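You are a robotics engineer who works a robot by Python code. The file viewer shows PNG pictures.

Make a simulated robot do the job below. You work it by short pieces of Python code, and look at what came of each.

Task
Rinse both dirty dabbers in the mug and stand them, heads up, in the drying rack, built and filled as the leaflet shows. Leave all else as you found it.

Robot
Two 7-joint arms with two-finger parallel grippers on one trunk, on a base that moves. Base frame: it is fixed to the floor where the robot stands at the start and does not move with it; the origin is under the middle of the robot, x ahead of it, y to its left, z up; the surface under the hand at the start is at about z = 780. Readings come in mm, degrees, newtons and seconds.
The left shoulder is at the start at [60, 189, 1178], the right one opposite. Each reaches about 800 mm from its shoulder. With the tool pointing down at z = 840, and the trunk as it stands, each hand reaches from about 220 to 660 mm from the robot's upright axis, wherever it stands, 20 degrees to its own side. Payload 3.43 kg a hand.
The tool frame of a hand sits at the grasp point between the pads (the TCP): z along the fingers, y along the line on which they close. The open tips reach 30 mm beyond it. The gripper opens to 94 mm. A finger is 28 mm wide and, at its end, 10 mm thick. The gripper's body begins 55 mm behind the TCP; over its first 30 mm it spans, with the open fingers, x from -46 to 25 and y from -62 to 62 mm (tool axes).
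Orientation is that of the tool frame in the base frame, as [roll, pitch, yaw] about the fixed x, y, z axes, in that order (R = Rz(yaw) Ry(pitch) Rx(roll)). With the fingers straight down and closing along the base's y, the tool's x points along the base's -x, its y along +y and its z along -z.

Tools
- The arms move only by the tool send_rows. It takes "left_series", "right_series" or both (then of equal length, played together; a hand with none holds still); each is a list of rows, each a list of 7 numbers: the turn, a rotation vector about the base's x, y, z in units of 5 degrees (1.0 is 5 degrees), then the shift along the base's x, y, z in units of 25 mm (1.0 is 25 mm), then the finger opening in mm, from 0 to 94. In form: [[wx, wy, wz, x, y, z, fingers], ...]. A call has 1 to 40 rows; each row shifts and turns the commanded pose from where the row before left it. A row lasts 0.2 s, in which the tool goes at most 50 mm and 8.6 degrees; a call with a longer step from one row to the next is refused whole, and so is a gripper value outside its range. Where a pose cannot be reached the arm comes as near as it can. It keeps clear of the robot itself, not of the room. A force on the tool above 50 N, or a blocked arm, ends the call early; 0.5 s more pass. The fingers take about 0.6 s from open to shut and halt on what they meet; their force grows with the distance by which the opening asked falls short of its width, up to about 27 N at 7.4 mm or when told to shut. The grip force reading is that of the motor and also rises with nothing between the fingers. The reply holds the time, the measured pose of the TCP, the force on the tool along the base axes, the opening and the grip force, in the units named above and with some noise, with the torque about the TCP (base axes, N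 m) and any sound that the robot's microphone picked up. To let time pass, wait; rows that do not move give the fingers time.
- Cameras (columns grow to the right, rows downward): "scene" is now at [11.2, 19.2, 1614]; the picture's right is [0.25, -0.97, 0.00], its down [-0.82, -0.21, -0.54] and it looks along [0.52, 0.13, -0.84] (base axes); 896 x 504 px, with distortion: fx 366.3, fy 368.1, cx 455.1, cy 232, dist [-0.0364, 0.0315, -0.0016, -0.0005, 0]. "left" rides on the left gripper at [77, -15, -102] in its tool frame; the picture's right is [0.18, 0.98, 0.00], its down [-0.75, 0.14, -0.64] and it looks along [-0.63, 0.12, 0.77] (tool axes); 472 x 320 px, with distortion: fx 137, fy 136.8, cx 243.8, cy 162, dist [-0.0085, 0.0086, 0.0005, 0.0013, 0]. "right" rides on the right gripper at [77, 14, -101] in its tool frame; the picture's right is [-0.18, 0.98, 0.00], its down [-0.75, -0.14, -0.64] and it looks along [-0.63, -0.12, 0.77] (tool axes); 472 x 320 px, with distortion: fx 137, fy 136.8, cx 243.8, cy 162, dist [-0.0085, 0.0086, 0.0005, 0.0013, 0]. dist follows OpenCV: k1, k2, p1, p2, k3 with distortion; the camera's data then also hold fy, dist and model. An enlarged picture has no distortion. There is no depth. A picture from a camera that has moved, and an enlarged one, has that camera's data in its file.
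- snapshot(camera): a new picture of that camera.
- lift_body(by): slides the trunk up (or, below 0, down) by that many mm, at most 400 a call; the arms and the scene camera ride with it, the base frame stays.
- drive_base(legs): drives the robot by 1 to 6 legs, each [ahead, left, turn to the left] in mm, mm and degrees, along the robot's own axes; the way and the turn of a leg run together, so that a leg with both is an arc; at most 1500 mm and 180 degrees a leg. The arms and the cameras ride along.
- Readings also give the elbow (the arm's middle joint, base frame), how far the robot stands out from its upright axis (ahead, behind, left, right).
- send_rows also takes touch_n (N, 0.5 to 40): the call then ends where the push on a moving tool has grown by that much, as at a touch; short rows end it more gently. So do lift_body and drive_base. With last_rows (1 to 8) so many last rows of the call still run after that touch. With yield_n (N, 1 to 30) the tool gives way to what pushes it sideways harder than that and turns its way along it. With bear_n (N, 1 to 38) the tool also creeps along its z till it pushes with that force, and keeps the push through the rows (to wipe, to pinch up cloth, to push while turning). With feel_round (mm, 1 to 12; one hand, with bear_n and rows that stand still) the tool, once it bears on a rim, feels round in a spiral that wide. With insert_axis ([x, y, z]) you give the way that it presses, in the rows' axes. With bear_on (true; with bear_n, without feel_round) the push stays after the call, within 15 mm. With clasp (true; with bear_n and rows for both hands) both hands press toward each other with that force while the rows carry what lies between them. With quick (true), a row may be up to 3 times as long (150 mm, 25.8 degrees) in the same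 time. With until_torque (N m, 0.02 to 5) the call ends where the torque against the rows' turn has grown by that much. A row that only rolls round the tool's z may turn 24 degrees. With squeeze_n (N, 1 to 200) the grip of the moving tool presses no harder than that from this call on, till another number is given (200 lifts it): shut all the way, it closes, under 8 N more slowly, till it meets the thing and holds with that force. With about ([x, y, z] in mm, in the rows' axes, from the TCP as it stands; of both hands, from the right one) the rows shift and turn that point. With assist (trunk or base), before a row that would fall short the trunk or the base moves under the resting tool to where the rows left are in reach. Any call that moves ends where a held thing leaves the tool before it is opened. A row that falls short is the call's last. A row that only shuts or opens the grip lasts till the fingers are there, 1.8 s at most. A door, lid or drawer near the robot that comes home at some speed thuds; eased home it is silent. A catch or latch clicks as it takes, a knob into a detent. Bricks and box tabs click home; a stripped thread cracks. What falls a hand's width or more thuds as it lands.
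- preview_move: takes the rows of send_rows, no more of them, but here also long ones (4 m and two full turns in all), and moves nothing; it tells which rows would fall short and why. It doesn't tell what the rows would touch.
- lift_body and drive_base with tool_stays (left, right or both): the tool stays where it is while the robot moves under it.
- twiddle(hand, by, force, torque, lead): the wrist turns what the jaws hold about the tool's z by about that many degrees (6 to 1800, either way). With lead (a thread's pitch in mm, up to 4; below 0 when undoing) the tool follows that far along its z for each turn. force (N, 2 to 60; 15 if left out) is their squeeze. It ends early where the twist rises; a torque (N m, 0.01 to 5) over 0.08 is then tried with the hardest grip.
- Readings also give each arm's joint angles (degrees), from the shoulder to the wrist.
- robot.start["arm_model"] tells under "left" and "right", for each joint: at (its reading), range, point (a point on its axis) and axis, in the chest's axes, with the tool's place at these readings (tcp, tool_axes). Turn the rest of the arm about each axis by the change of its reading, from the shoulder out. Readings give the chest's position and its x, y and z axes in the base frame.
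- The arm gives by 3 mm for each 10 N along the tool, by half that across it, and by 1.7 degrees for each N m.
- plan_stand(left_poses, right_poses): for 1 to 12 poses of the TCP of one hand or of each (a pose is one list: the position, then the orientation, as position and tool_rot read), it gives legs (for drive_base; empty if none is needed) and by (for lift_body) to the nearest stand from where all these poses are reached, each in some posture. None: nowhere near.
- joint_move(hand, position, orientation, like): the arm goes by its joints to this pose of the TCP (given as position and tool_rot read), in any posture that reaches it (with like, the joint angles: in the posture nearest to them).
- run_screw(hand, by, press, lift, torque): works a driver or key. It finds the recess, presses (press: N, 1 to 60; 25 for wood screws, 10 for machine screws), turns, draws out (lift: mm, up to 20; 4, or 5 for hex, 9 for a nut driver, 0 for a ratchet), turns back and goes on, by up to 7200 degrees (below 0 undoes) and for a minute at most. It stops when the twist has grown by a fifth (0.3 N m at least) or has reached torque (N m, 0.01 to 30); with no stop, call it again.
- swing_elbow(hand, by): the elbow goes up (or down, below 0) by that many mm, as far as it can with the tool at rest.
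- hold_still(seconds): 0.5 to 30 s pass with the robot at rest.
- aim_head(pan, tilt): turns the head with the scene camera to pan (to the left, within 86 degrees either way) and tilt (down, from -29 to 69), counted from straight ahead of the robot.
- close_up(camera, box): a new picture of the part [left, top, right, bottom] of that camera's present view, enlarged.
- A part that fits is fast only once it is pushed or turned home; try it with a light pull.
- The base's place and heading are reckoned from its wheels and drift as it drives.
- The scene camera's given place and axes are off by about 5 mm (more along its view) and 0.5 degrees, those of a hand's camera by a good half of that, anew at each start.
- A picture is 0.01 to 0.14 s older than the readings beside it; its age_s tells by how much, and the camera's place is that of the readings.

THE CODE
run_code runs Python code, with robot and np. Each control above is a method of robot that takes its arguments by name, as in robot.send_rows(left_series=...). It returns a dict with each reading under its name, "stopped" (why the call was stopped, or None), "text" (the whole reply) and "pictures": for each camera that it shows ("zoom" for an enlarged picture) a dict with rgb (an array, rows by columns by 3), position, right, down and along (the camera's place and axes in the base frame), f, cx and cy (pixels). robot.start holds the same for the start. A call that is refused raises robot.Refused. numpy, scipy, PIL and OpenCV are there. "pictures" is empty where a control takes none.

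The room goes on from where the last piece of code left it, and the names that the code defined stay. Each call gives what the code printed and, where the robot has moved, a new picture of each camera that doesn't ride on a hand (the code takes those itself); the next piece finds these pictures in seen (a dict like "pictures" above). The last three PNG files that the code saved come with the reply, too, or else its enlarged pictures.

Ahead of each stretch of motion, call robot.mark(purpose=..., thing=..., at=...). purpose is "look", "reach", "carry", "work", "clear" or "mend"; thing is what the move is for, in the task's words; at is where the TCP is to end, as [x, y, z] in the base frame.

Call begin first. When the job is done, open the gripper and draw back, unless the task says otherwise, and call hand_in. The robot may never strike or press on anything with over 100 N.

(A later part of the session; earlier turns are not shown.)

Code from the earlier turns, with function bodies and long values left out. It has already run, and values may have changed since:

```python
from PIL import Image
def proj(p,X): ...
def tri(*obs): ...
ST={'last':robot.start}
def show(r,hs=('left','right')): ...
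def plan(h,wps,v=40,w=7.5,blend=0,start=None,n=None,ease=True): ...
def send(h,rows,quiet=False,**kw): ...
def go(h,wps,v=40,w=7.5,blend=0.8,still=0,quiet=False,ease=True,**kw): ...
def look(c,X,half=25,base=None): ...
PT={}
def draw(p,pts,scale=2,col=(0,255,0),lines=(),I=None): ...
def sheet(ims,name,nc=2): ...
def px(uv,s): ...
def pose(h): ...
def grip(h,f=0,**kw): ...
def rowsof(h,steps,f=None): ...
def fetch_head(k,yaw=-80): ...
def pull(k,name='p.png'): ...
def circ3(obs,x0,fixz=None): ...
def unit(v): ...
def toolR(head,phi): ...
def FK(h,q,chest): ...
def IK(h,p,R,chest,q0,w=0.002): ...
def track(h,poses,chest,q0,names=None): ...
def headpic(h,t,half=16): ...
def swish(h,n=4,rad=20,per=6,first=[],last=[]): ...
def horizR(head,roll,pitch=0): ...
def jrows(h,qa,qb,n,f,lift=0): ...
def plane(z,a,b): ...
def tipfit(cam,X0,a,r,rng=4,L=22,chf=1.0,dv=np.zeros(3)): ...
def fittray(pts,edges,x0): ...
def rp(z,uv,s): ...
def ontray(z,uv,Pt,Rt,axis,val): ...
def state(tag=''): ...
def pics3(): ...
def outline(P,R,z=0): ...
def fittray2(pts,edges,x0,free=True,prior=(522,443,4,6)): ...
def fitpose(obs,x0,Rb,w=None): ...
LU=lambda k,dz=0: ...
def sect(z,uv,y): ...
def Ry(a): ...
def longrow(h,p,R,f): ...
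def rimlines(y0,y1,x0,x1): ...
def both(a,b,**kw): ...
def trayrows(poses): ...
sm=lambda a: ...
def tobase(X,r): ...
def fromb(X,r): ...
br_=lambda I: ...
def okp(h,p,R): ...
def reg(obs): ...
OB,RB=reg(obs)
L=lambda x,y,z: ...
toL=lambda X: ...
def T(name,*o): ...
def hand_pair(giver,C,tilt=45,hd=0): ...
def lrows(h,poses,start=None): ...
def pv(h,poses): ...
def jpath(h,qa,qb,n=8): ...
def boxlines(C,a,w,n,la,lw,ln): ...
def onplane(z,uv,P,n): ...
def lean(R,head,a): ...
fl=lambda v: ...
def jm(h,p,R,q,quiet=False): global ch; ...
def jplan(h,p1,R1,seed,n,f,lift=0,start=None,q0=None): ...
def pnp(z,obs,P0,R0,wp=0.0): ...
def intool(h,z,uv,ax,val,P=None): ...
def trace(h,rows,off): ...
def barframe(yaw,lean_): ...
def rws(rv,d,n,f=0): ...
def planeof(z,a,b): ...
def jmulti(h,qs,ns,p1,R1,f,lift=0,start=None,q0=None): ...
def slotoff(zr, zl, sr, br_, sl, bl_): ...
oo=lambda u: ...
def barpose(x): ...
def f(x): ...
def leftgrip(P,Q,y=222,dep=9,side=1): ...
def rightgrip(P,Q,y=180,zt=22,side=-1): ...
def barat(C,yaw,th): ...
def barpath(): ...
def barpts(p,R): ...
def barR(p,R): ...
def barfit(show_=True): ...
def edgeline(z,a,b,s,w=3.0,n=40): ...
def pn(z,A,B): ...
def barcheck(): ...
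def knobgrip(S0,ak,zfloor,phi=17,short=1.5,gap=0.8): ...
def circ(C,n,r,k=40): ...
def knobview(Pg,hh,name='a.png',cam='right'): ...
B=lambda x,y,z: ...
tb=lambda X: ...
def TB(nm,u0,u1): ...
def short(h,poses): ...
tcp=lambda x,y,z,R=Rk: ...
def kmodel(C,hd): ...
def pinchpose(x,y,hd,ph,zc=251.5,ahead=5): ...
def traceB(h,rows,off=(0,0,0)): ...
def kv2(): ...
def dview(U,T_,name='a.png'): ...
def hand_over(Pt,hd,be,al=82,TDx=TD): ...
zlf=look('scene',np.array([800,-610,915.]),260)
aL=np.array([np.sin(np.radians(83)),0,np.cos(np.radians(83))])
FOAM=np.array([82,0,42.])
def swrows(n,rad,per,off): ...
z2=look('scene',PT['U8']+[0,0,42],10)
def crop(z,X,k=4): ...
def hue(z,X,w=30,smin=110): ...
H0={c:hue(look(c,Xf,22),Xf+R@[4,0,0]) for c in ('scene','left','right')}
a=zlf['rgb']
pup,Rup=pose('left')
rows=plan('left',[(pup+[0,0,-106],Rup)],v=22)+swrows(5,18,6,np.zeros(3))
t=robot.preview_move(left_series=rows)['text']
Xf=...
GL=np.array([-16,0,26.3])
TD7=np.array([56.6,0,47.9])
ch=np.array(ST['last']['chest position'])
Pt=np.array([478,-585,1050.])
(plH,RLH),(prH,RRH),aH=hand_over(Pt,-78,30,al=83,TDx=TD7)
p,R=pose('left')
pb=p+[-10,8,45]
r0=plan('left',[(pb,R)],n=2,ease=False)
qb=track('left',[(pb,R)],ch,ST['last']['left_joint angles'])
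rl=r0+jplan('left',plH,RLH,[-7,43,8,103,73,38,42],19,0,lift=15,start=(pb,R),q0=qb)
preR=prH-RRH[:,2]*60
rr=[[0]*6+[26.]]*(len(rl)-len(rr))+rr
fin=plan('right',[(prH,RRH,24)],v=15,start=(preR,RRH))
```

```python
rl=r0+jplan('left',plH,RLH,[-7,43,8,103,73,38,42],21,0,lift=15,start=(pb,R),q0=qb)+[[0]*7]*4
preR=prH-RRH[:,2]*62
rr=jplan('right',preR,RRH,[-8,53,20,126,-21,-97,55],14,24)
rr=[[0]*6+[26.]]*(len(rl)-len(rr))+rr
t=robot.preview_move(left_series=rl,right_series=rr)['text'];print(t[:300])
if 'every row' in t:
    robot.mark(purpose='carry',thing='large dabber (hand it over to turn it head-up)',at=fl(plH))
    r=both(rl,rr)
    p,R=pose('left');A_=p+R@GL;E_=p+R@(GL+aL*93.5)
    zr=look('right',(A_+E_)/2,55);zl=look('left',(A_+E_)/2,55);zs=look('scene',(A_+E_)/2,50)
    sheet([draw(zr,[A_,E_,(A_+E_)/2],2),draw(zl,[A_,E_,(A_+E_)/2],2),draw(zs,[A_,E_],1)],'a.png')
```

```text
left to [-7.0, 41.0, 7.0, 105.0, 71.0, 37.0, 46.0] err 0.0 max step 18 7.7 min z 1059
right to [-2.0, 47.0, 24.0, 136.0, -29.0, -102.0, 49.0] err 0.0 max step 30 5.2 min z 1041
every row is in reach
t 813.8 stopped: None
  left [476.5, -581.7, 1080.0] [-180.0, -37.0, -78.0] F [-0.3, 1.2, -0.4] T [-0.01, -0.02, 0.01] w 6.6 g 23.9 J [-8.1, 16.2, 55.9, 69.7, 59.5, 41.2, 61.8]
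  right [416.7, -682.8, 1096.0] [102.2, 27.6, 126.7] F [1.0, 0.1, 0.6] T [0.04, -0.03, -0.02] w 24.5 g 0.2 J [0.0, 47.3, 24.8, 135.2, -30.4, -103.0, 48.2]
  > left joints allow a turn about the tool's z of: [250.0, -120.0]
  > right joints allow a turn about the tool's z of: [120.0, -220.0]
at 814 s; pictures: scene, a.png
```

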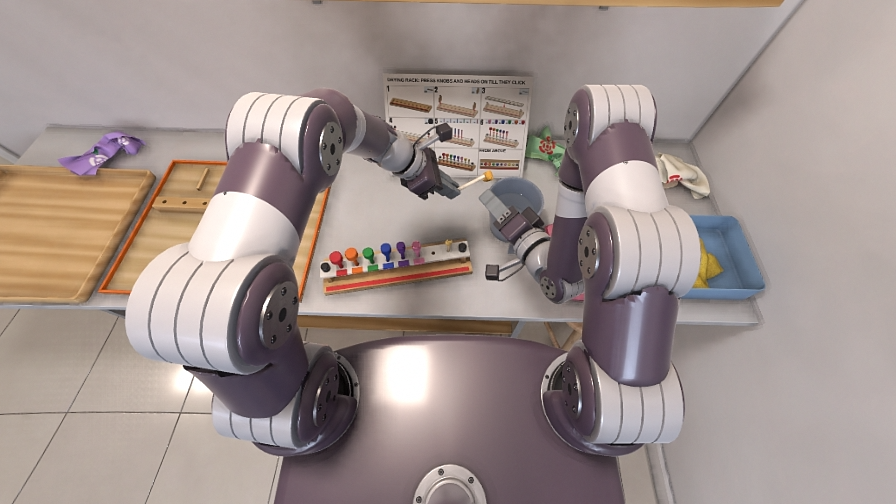

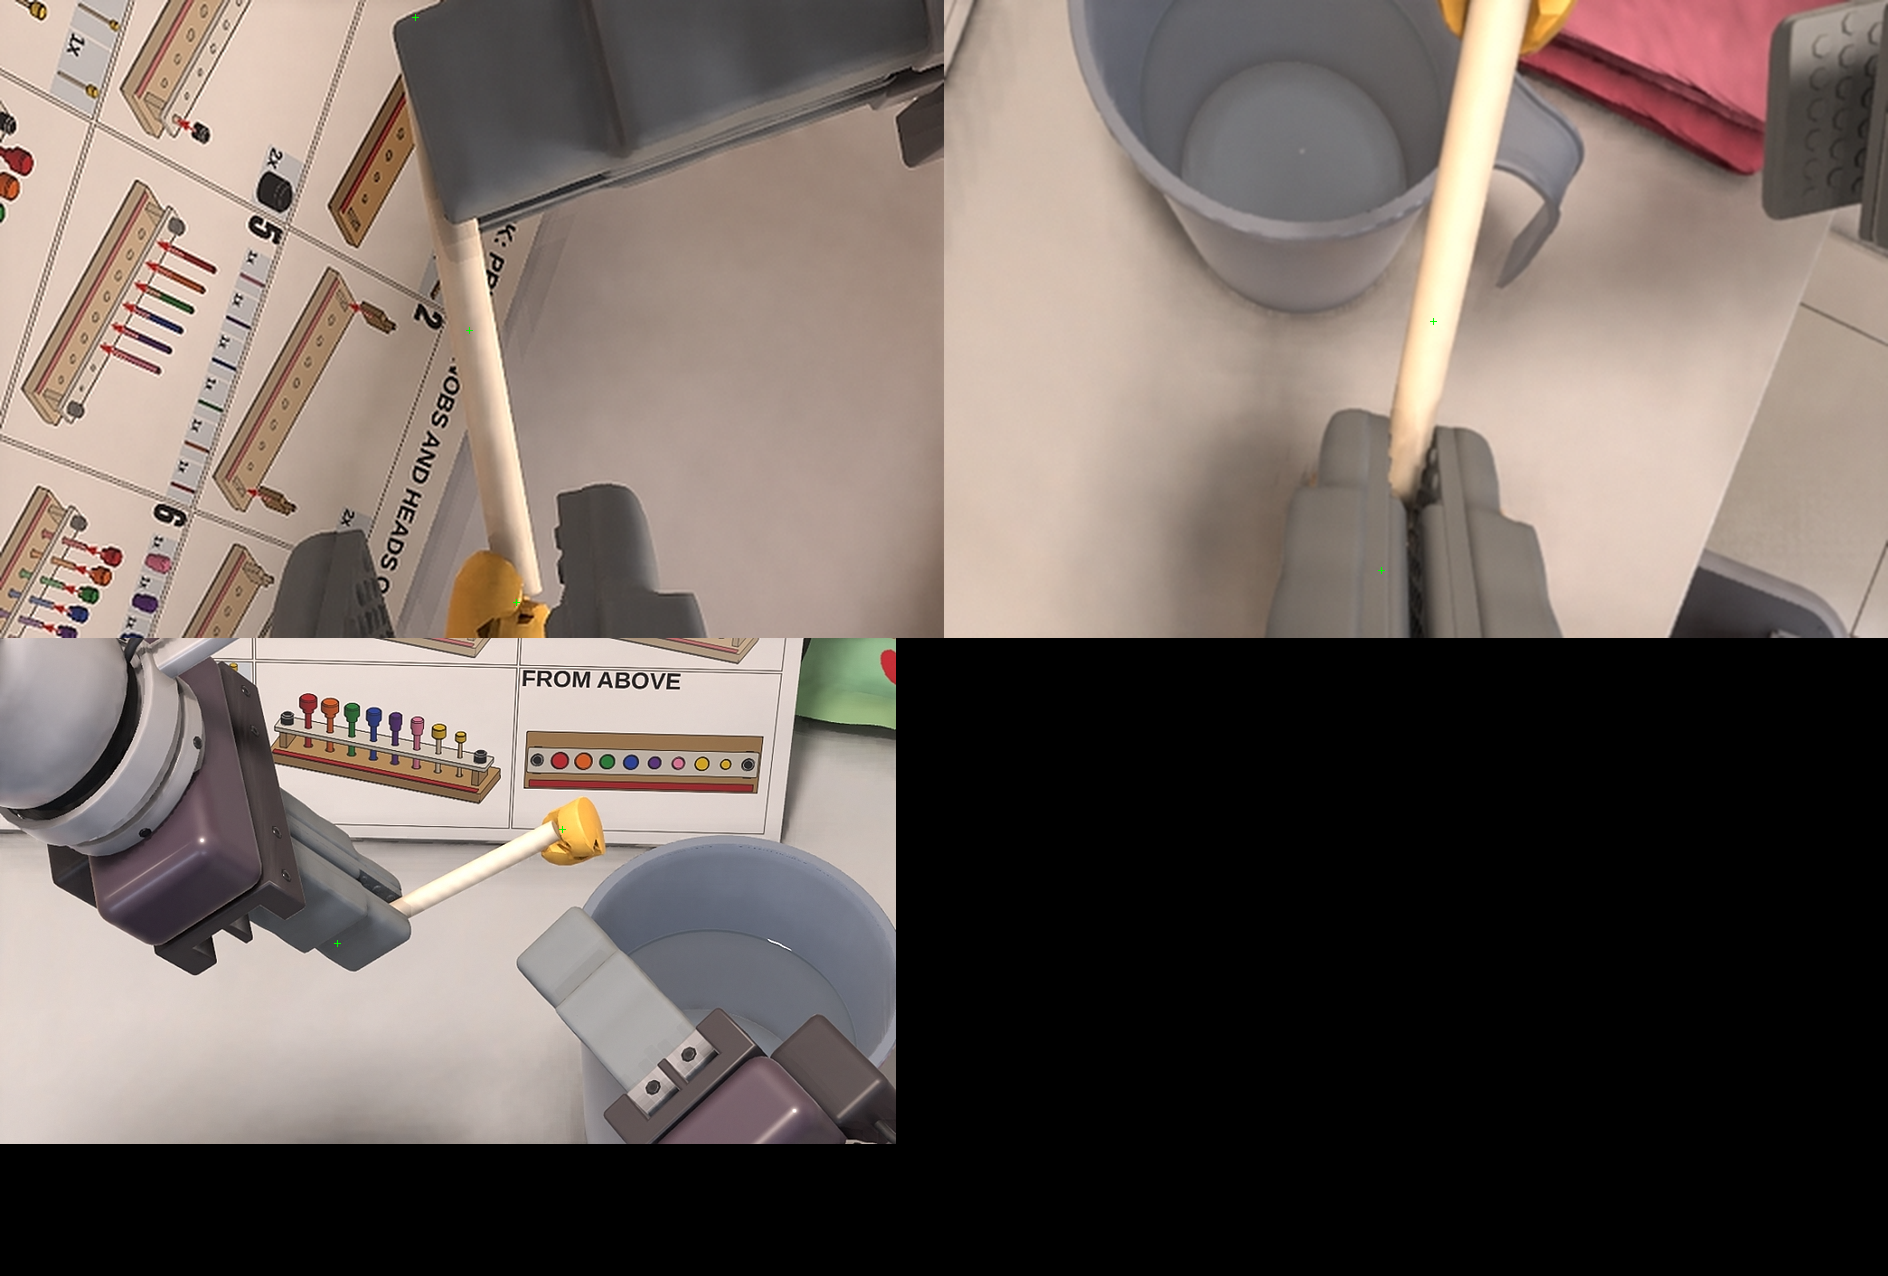

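```python
p,R=pose('left');A_=p+R@GL;prH=A_-RRH@TD7
robot.mark(purpose='reach',thing='large dabber (handle below the foam)',at=fl(prH))
r=go('right',[(prH,RRH,20)],v=14,w=2,still=1)
pr_,Rr_=pose('right');p,R=pose('left');A_=p+R@GL;E_=p+R@(GL+aL*93.5);print(Rr_.T@(A_-pr_),Rr_.T@(E_-pr_))
zr=look('right',(A_+E_)/2,55);zl=look('left',A_*.3+E_*.7,50);zs=look('scene',(A_+E_)/2,40)
sheet([draw(zr,[],2),draw(zl,[],2),draw(zs,[],1)],'a.png')
```

```text
t 815.7 stopped: None
  right [465.8, -648.6, 1085.9] [102.5, 27.8, 127.4] F [-0.8, 0.4, 0.0] T [-0.01, 0.0, 0.04] w 20.6 g 0.1 J [-7.6, 49.3, 19.8, 127.4, -22.7, -94.3, 55.1]
  > right joints allow a turn about the tool's z of: [110.0, -230.0]
[56.63 -4.12 48.2 ] [-29.82  -4.72  12.59]
at 816 s; pictures: scene, a.png
```

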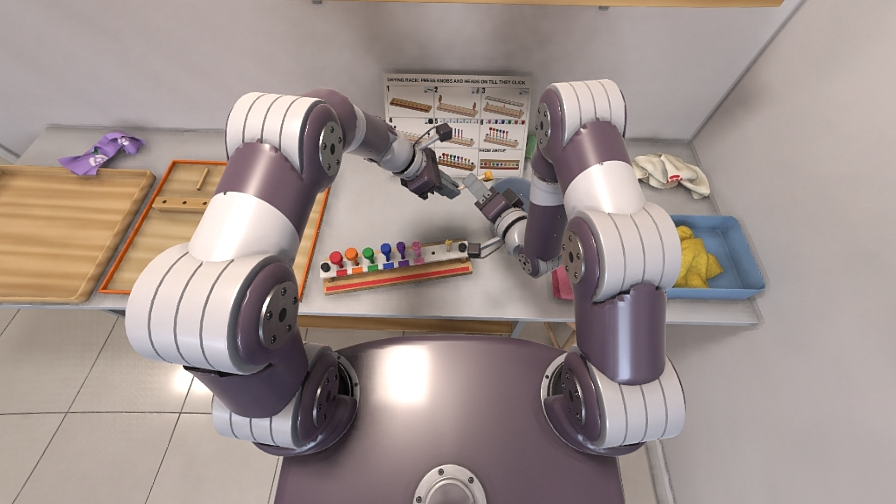

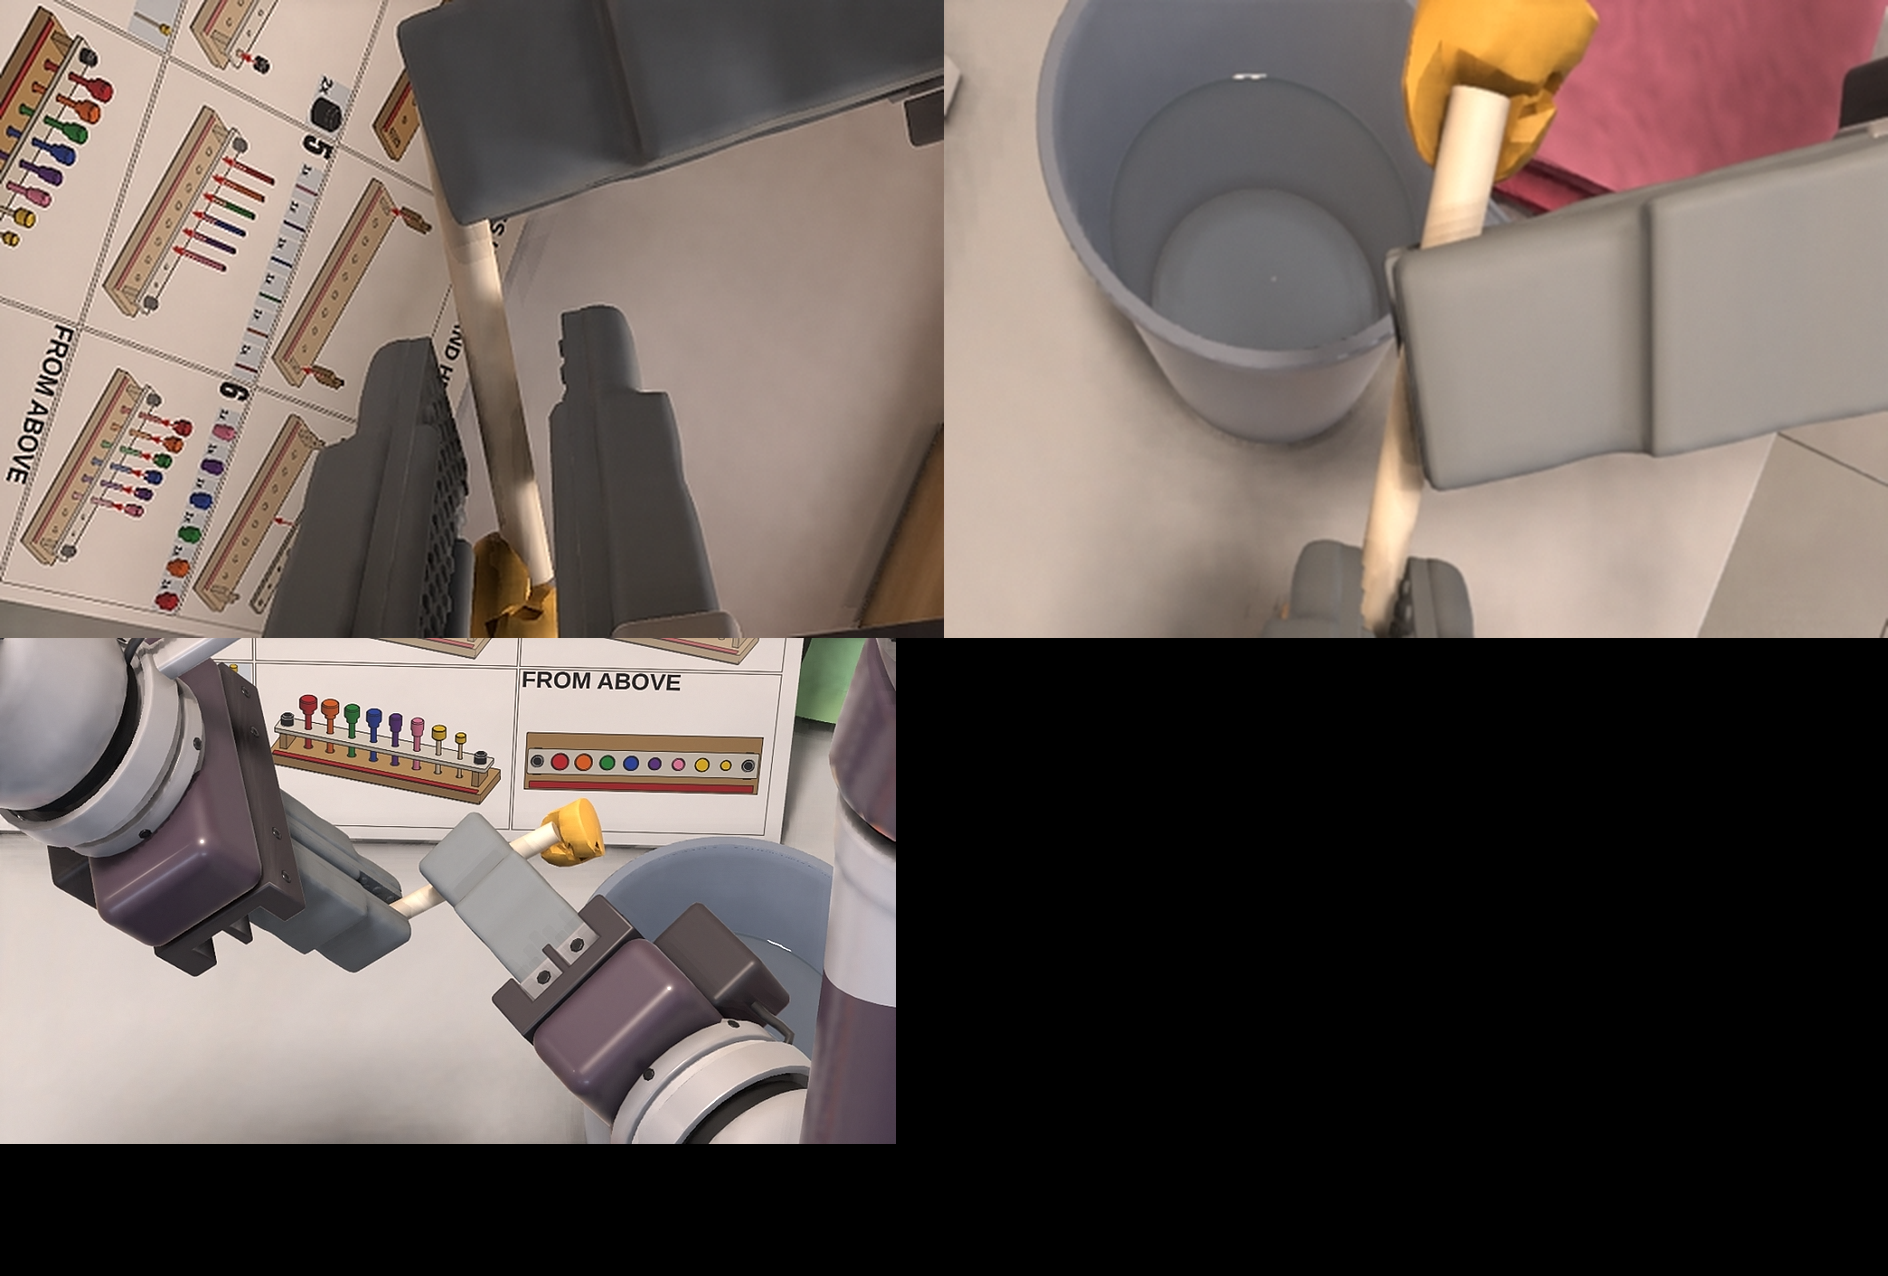

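```python
d=Rr_[:,1]*-1.6+aH*2.0
r=send('right',rowsof('right',[(d,2)],f=15))
r=grip('right',0,squeeze_n=18);show(r)
if 5<r['right_width']<8.5:
    pr_,Rr_=pose('right');p,R=pose('left');A_=p+R@GL;E_=p+R@(GL+aL*93.5);print(Rr_.T@(A_-pr_),Rr_.T@(E_-pr_))
    robot.mark(purpose='clear',thing='large dabber (left hand lets go)',at=fl(p))
    r=send('left',[[0,0,0,0,0,0,12.],[0,0,0,0,0,0,22.]])
    zr=look('right',(A_+E_)/2,55);zl=look('left',A_*.6+E_*.4,60);zs=look('scene',(A_+E_)/2,40)
    sheet([draw(zr,[],2),draw(zl,[],2),draw(zs,[],1)],'a.png')
```

```text
t 816.5 stopped: None
  right [466.2, -649.6, 1085.6] [102.5, 27.9, 127.6] F [0.1, 0.3, -0.2] T [0.0, -0.04, -0.03] w 15.4 g 0.0 J [-7.0, 49.4, 19.8, 127.3, -23.3, -94.3, 55.0]
  > right joints allow a turn about the tool's z of: [110.0, -230.0]
t 817.9 stopped: None
  right [466.5, -649.9, 1085.3] [102.2, 27.8, 127.4] F [-0.1, 0.7, 0.2] T [-0.07, 0.03, 0.03] w 6.6 g 23.2 J [-6.9, 49.5, 19.9, 127.1, -23.4, -94.5, 55.0]
  > right joints allow a turn about the tool's z of: [110.0, -230.0]
t 817.9 stopped: None
  left [476.6, -581.6, 1080.1] [-179.7, -36.9, -77.9] F [0.6, 0.2, -0.6] T [0.02, 0.04, 0.04] w 6.6 g 24.4 J [-8.2, 16.1, 55.9, 69.8, 59.3, 41.1, 61.9]
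  right [466.5, -649.9, 1085.3] [102.2, 27.8, 127.4] F [-0.1, 0.7, 0.2] T [-0.07, 0.03, 0.03] w 6.6 g 23.2 J [-6.9, 49.5, 19.9, 127.1, -23.4, -94.5, 55.0]
  > right joints allow a turn about the tool's z of: [110.0, -230.0]
[56.94 -2.51 46.59] [-29.57  -3.37  11.12]
t 818.9 stopped: None
  left [476.9, -582.2, 1079.2] [-179.9, -36.8, -77.9] F [0.4, -1.0, 0.8] T [0.01, -0.02, 0.03] w 21.9 g 0.0 J [-8.2, 16.2, 55.9, 69.8, 59.3, 41.1, 61.9]
  > left joints allow a turn about the tool's z of: [250.0, -120.0]
at 819 s; pictures: scene, a.png
```

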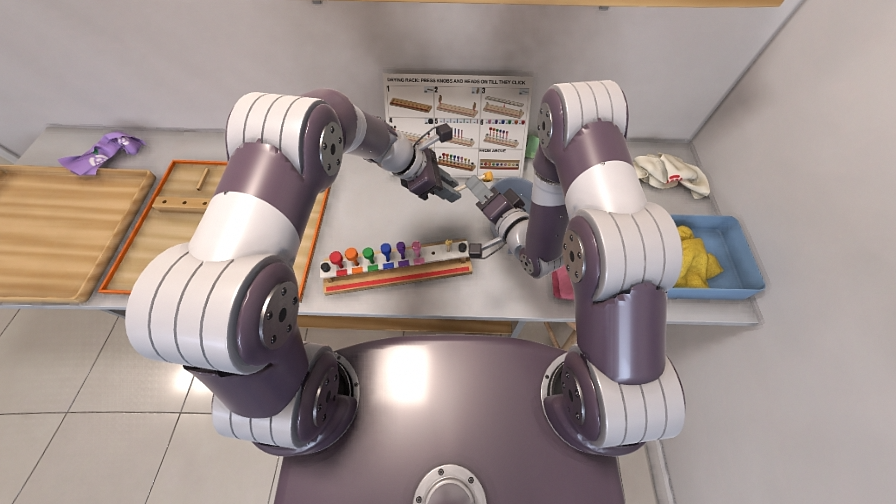

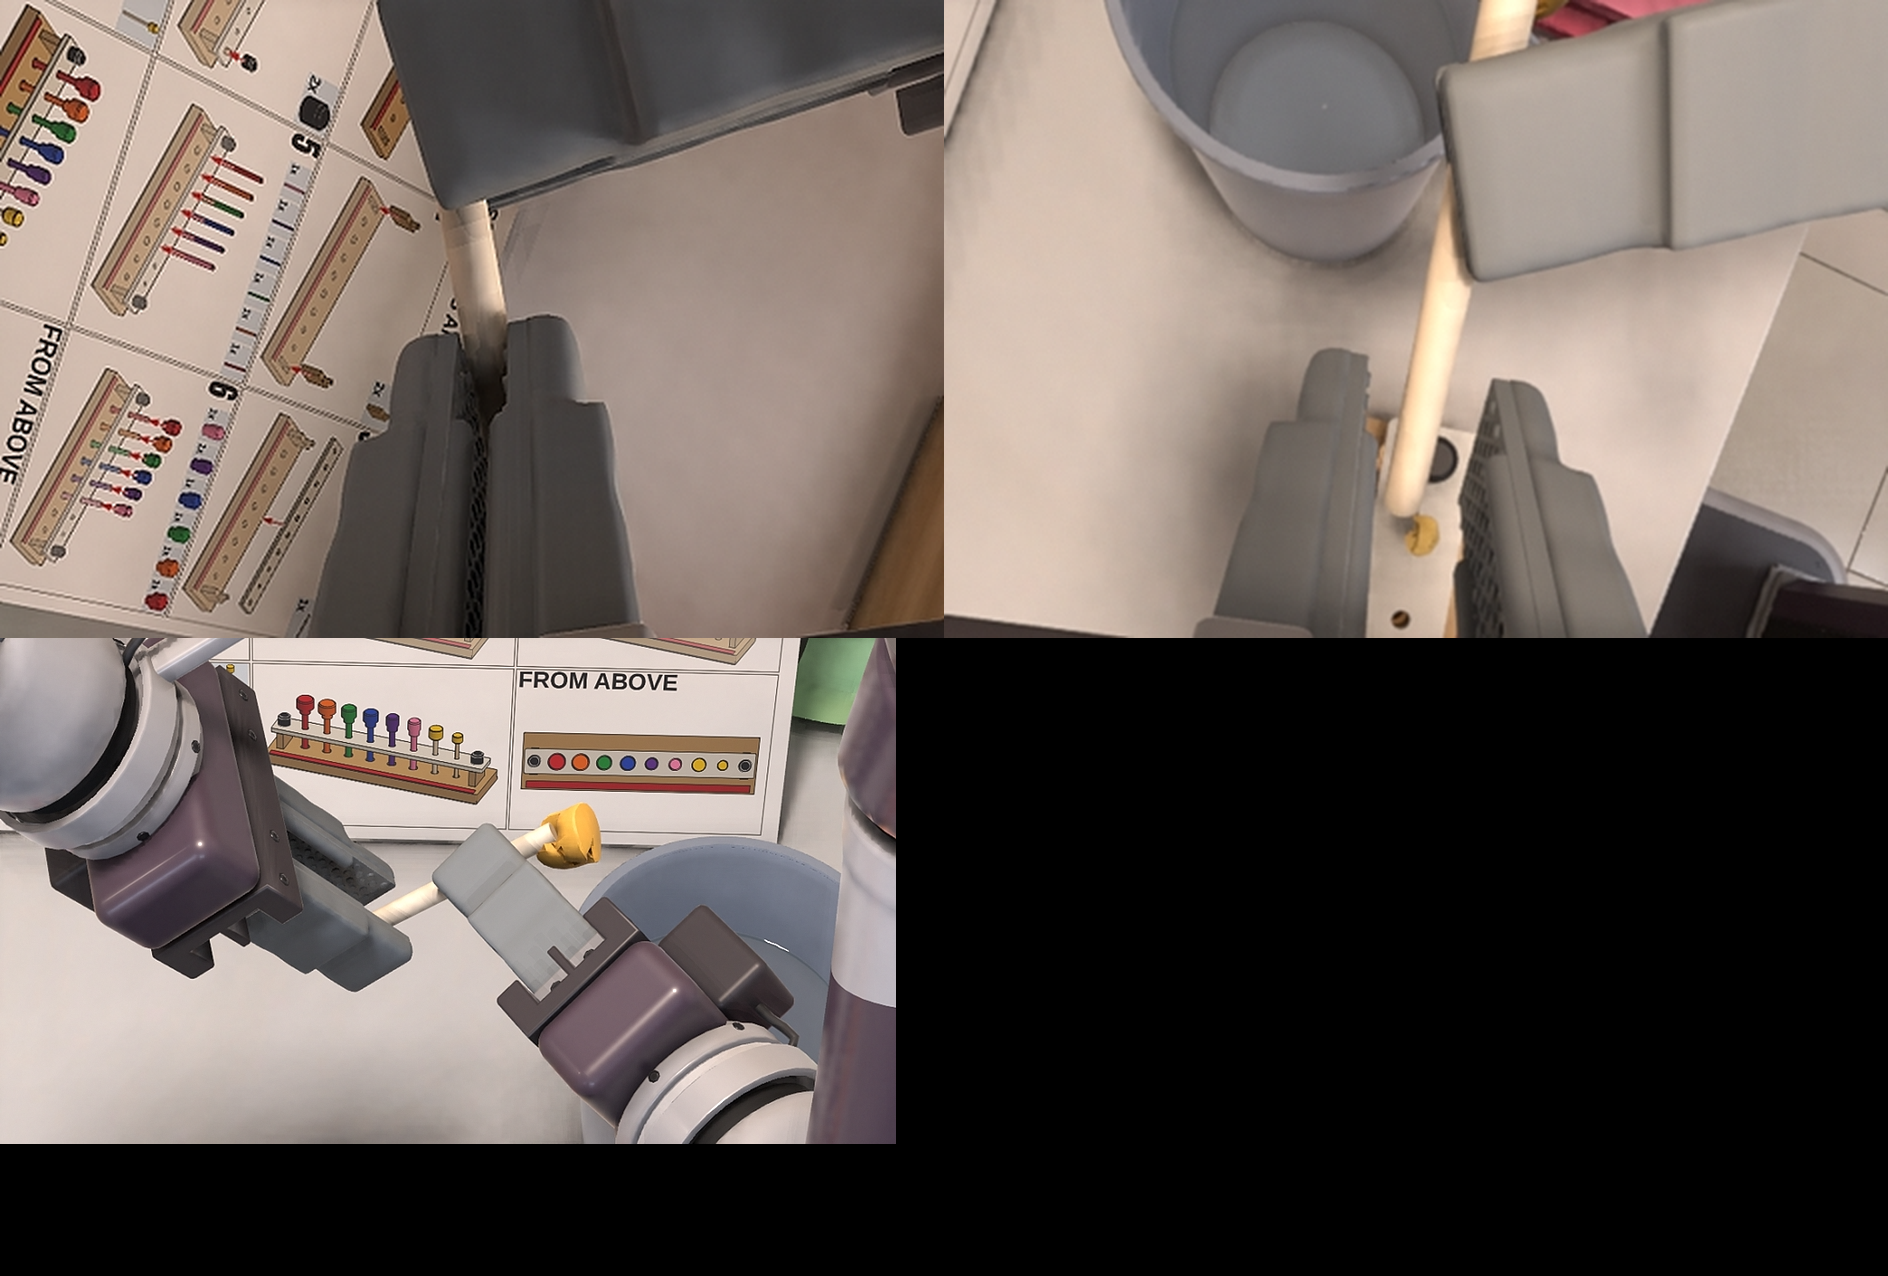

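```python
P=pose('right');print(intool('right',zl,px((1403-944,516),2),1,0,P),intool('right',zl,px((1440-944,300),2),1,0,P))
TD7=np.array([58.4,0,47.5]);RI=toolR(190,-68);pI=PT['U7']-RI@TD7
p,R=pose('left');pr_,Rr_=P
VL=np.array([570,-420,1040.]);RVL=toolR(-125,30)
rl=plan('left',[(p-R[:,2]*22-aH*14,R,24),(p+[25,95,20],toolR(-90,34),28),(VL,RVL,30)],v=22,w=5,blend=.6)
rr=plan('right',[(pI+[0,-12,95],RI),(pI+[0,0,14],RI)],v=24,w=6,blend=1.2)+[[0]*7]
rr=[[0]*7]*4+rr;rl+=[[0]*6+[30.]]*(len(rr)-len(rl));print(len(rl),len(rr))
trace('right',rr,TD7);trace('left',rl,(0,0,30))
t=robot.preview_move(left_series=rl,right_series=rr)['text'];print(t[:500])
```

```text
[57.9  -0.   47.82] [17.65 -0.   32.95]
20 20
[  26.   32. 1050.] [  26.   32. 1050.] [  26.   32. 1050.] [  26.   32. 1050.] [  25.   35. 1043.] [  22.   40. 1029.] [  19.   44. 1015.] [  16.   48. 1002.] [ 13.  52. 989.] [ 10.  55. 978.] [  8.  58. 967.] [  5.  60. 956.] [  2.  62. 947.] [ -1.  64. 936.] [ -2.  66. 920.] [ -2.  71. 899.] [ -1.  74. 876.] [ -1.  76. 859.] [ -1.  77. 852.] [ -1.  77. 852.] 
[  27.   25. 1059.] [  30.   43. 1066.] [  39.   61. 1069.] [  49.   79. 1071.] [  60.   96. 1073.] [  70.  109. 1070.] [  80.  117. 1063.] [  89.  125. 1054.] [  99.  133. 1046.] [ 109.  141. 1038.] [ 119.  149. 1030.] [ 129.  157. 1022.] [ 136.  163. 1016.] [ 139.  166. 1014.] [ 139.  166. 1014.] [ 139.  166. 1014.] [ 139.  166. 1014.] [ 139.  166. 1014.] [ 139.  166. 1014.] [ 139.  166. 1014.] 
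left hand would fall short: row 7, 8, 9, 10, 11, 12, 13, 14 (row 7: joint 6 at its end (1 is at the shoulder); short by 8.0 mm and 2.0 degrees; another posture of the arm reaches the last pose; with assist the robot looks for a place from which the rows are in reach)
at 819 s; pictures: scene
```

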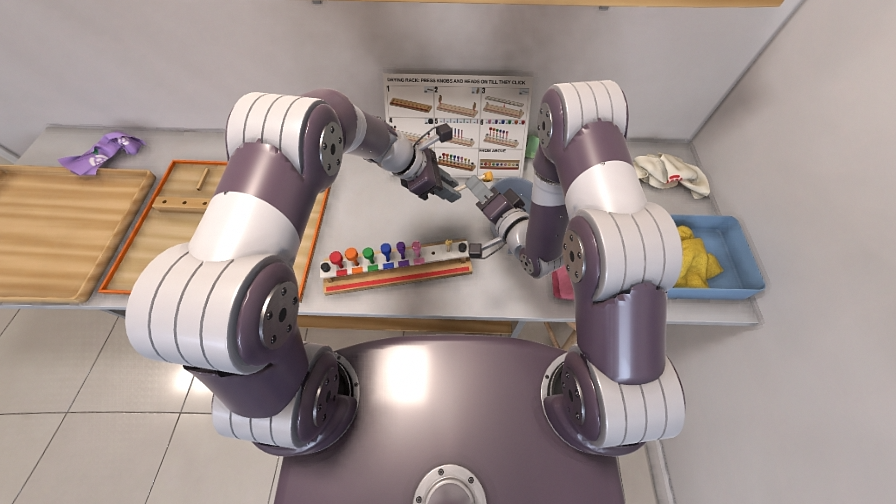

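```python
TD7=np.array([57.9,0,47.8]);pI=PT['U7']-RI@TD7
for VL,RVL in [(np.array([555,-420,1020.]),toolR(-92,24)),(np.array([550,-420,1020.]),toolR(-85,22)),(np.array([540,-430,1020.]),toolR(-80,20))]:
    rl=plan('left',[(p-R[:,2]*22-aH*14,R,24),(p+[25,95,10],toolR(-80,32),28),(VL,RVL,30)],v=22,w=5,blend=.6)
    rr=plan('right',[(pI+[0,-12,95],RI),(pI+[0,0,14],RI)],v=24,w=6,blend=1.2)+[[0]*7]
    rr=[[0]*7]*4+rr;rl+=[[0]*6+[30.]]*(len(rr)-len(rl))
    t=robot.preview_move(left_series=rl,right_series=rr)['text'];print(VL,t[:300])
    if 'every row' in t: break
if 'every row' in t:
    robot.mark(purpose='carry',thing='large dabber (to its hole)',at=fl(pI+[0,0,14]))
    r=both(rl,rr)
    pr_,Rr_=pose('right');X=pr_+Rr_@TD7;print(toL(X))
    zr=look('right',(X+PT['U7'])/2,14);zl=look('left',(X+PT['U7'])/2,14);zs=look('scene',X,30)
    sheet([draw(zr,[],2),draw(zl,[],2),draw(zs,[X,PT['U7']],1)],'a.png')
```

```text
[ 555. -420. 1020.] every row is in reach
t 823.7 stopped: None
  left [558.4, -417.7, 1020.7] [180.0, -24.0, -91.9] F [-0.4, -0.1, 0.1] T [0.0, 0.01, 0.0] w 29.6 g 0.2 J [7.5, 52.5, 26.6, 53.0, 28.8, 55.9, 61.7]
  right [416.8, -551.4, 921.9] [179.9, 68.2, -170.3] F [-0.1, 0.1, 0.3] T [-0.01, 0.01, 0.02] w 6.6 g 23.4 J [-49.4, 72.7, 23.6, 99.6, 37.7, -80.6, 10.5]
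  > left joints allow a turn about the tool's z of: [230.0, -110.0]
  > right joints allow a turn about the tool's z of: [160.0, -180.0]
[ -2.84  75.64 849.73]
at 824 s; pictures: scene, a.png
```

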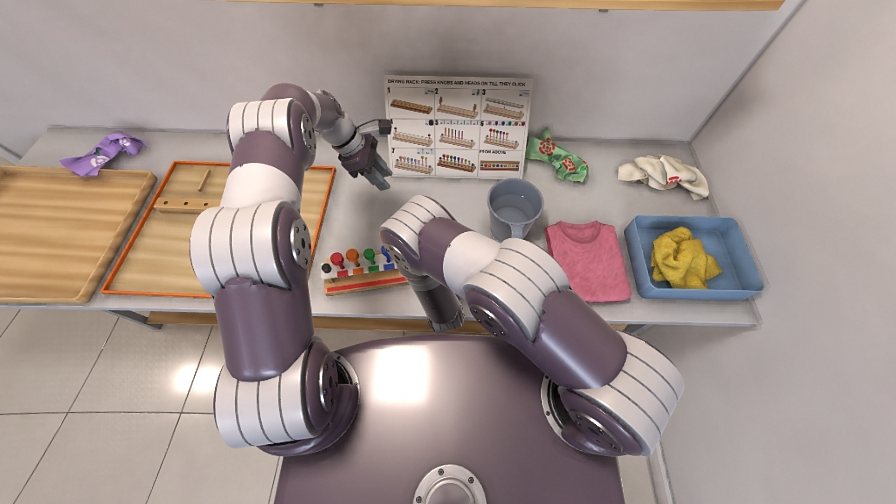

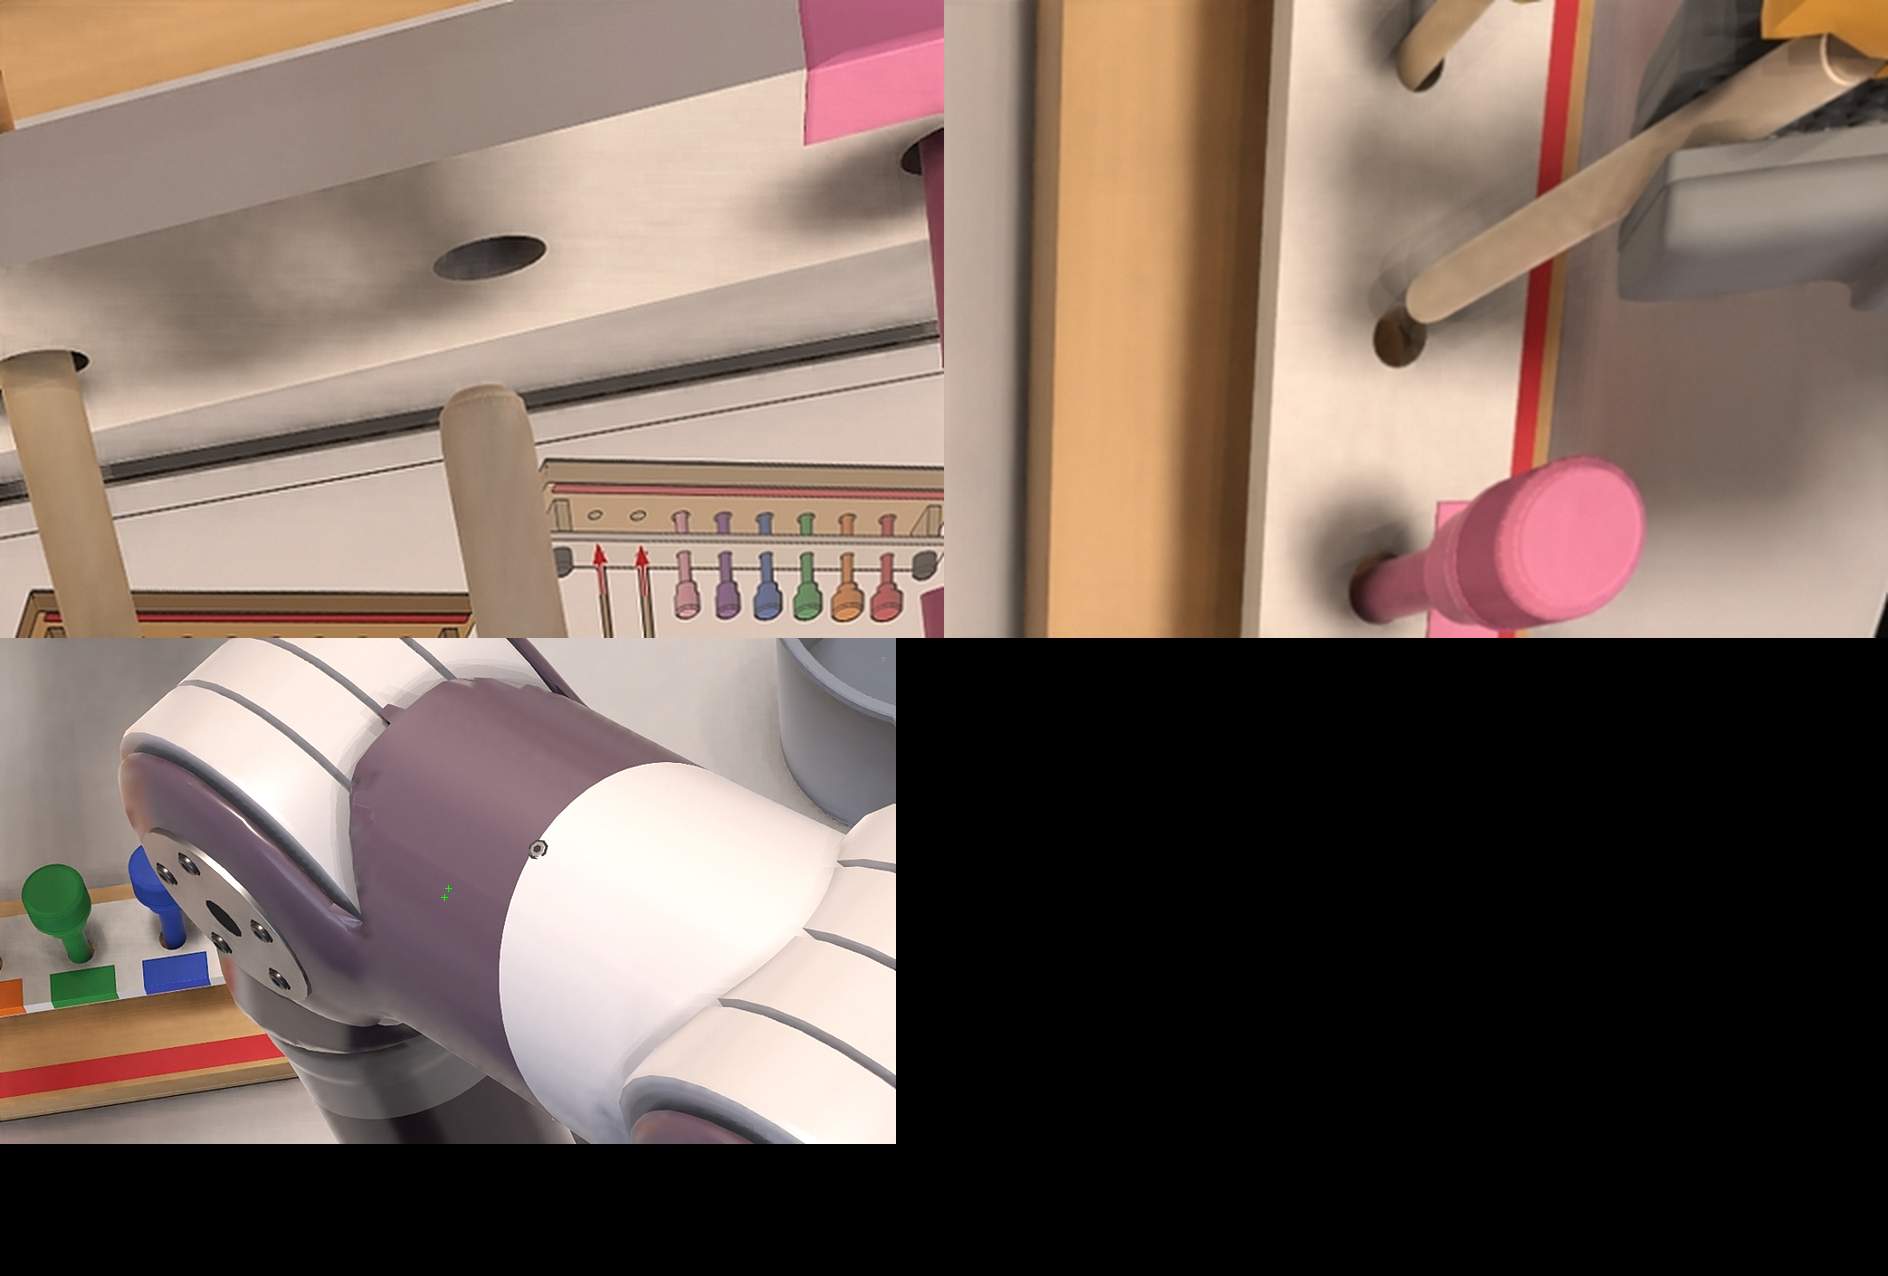

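```python
Hh,e1=tri((zr,*px((490,258),2)),(zl,*px((1400-944,338),2)));Tt,e2=tri((zr,*px((483,407),2)),(zl,*px((1428-944,299),2)))
e=Tt-Hh;print(Hh-PT['U7'],e1,RB.T@e,e2)
if np.hypot(*e[:2])<5:
    robot.mark(purpose='carry',thing='large dabber (into its hole)',at=fl(pI+[0,0,-46]))
    r=send('right',rowsof('right',[([-e[0]*.85,-e[1]*.85,-4.5],2),([0,0,-(e[2]-4.5-4.5)],1),([0,0,0],2)]))
    zr=look('right',PT['U7']+[0,0,2],14);zl=look('left',PT['U7']+[0,0,2],14)
    sheet([draw(zr,[],2),draw(zl,[],2)],'a.png')
```

```text
[-0.5   0.84  1.32] [0.4, 0.4] [ 0.88 -2.98 10.39] [0.5, 0.5]
t 824.9 stopped: None
  right [416.7, -548.4, 916.8] [179.9, 68.2, -170.3] F [0.3, -0.7, -0.7] T [0.05, 0.01, -0.02] w 6.6 g 24.2 J [-49.8, 73.6, 23.4, 98.4, 38.1, -80.2, 10.3]
  > right joints allow a turn about the tool's z of: [160.0, -180.0]
at 825 s; pictures: scene, a.png
```

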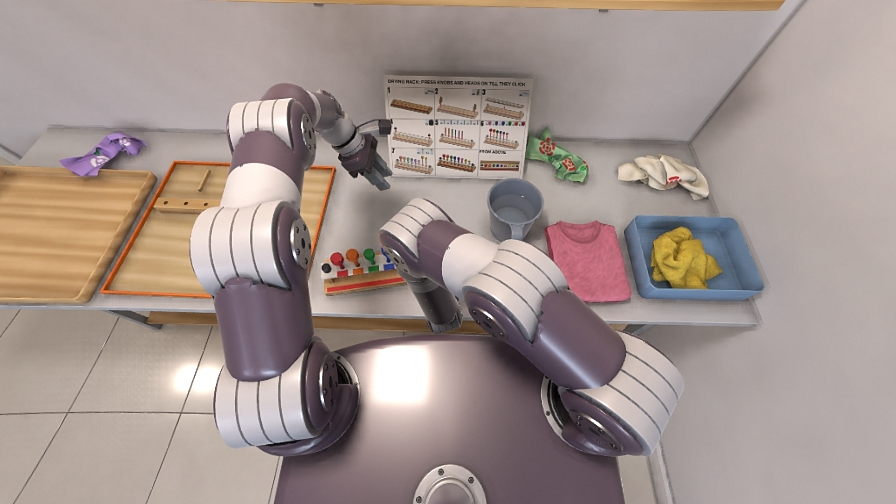

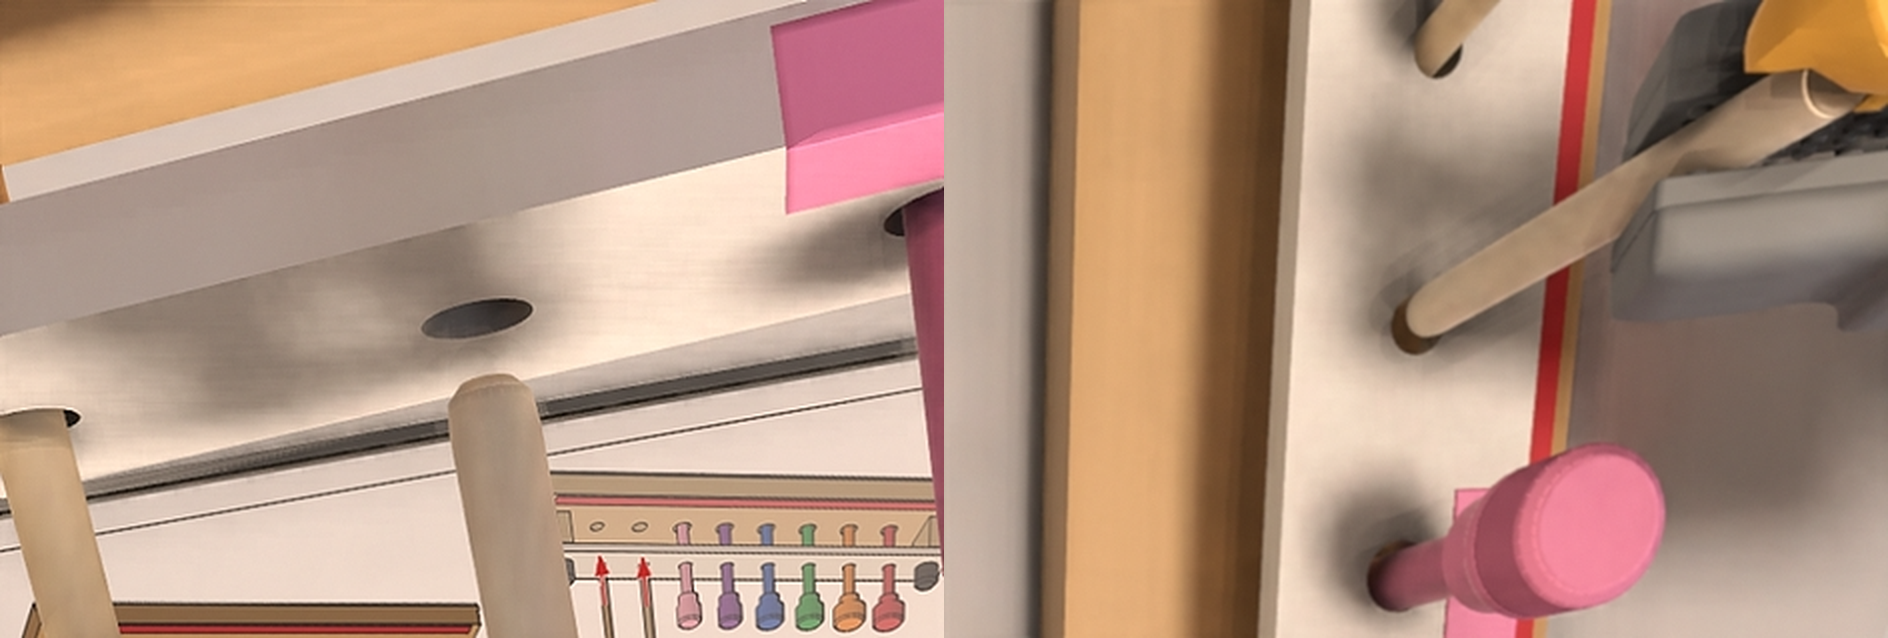

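```python
Hh,e1=tri((zr,*px((477,319),2)),(zl,*px((1417-944,326),2)));Tt,e2=tri((zr,*px((492,397),2)),(zl,*px((1429-944,313),2)))
e=Tt-Hh;print(RB.T@e,e2)
z0=pose('right')[0][2]
r=send('right',rowsof('right',[([-e[0]*.6,-e[1]*.6,-2.5],1),([0,0,-9],3)]),touch_n=2)
if r['stopped'] is None:
    r=send('right',rowsof('right',[([0,0,-38.5],9)]),touch_n=2.5)
print('went down',z0-pose('right')[0][2])
zr=look('right',PT['U7']+[0,0,-12],55);zl=look('left',PT['U7']+[0,0,20],30)
sheet([draw(zr,[],2),draw(zl,[],2)],'a.png')
```

```text
[ 0.92 -0.28  5.69] [0.1, 0.1]
t 826.2 stopped: None
  right [416.1, -547.7, 905.3] [179.9, 68.2, -170.3] F [1.0, -0.9, -0.7] T [-0.01, -0.02, 0.01] w 6.6 g 23.7 J [-49.9, 75.9, 23.2, 96.2, 38.2, -80.0, 10.2]
  > right joints allow a turn about the tool's z of: [160.0, -180.0]
t 828.5 stopped: None
  right [414.9, -548.6, 866.1] [179.9, 68.2, -170.4] F [-0.3, 0.1, -1.0] T [-0.02, -0.03, 0.01] w 6.6 g 22.9 J [-50.0, 83.5, 22.5, 88.5, 38.4, -79.4, 9.7]
  > right joints allow a turn about the tool's z of: [160.0, -180.0]
went down 50.51669174371648
at 829 s; pictures: scene, a.png
```

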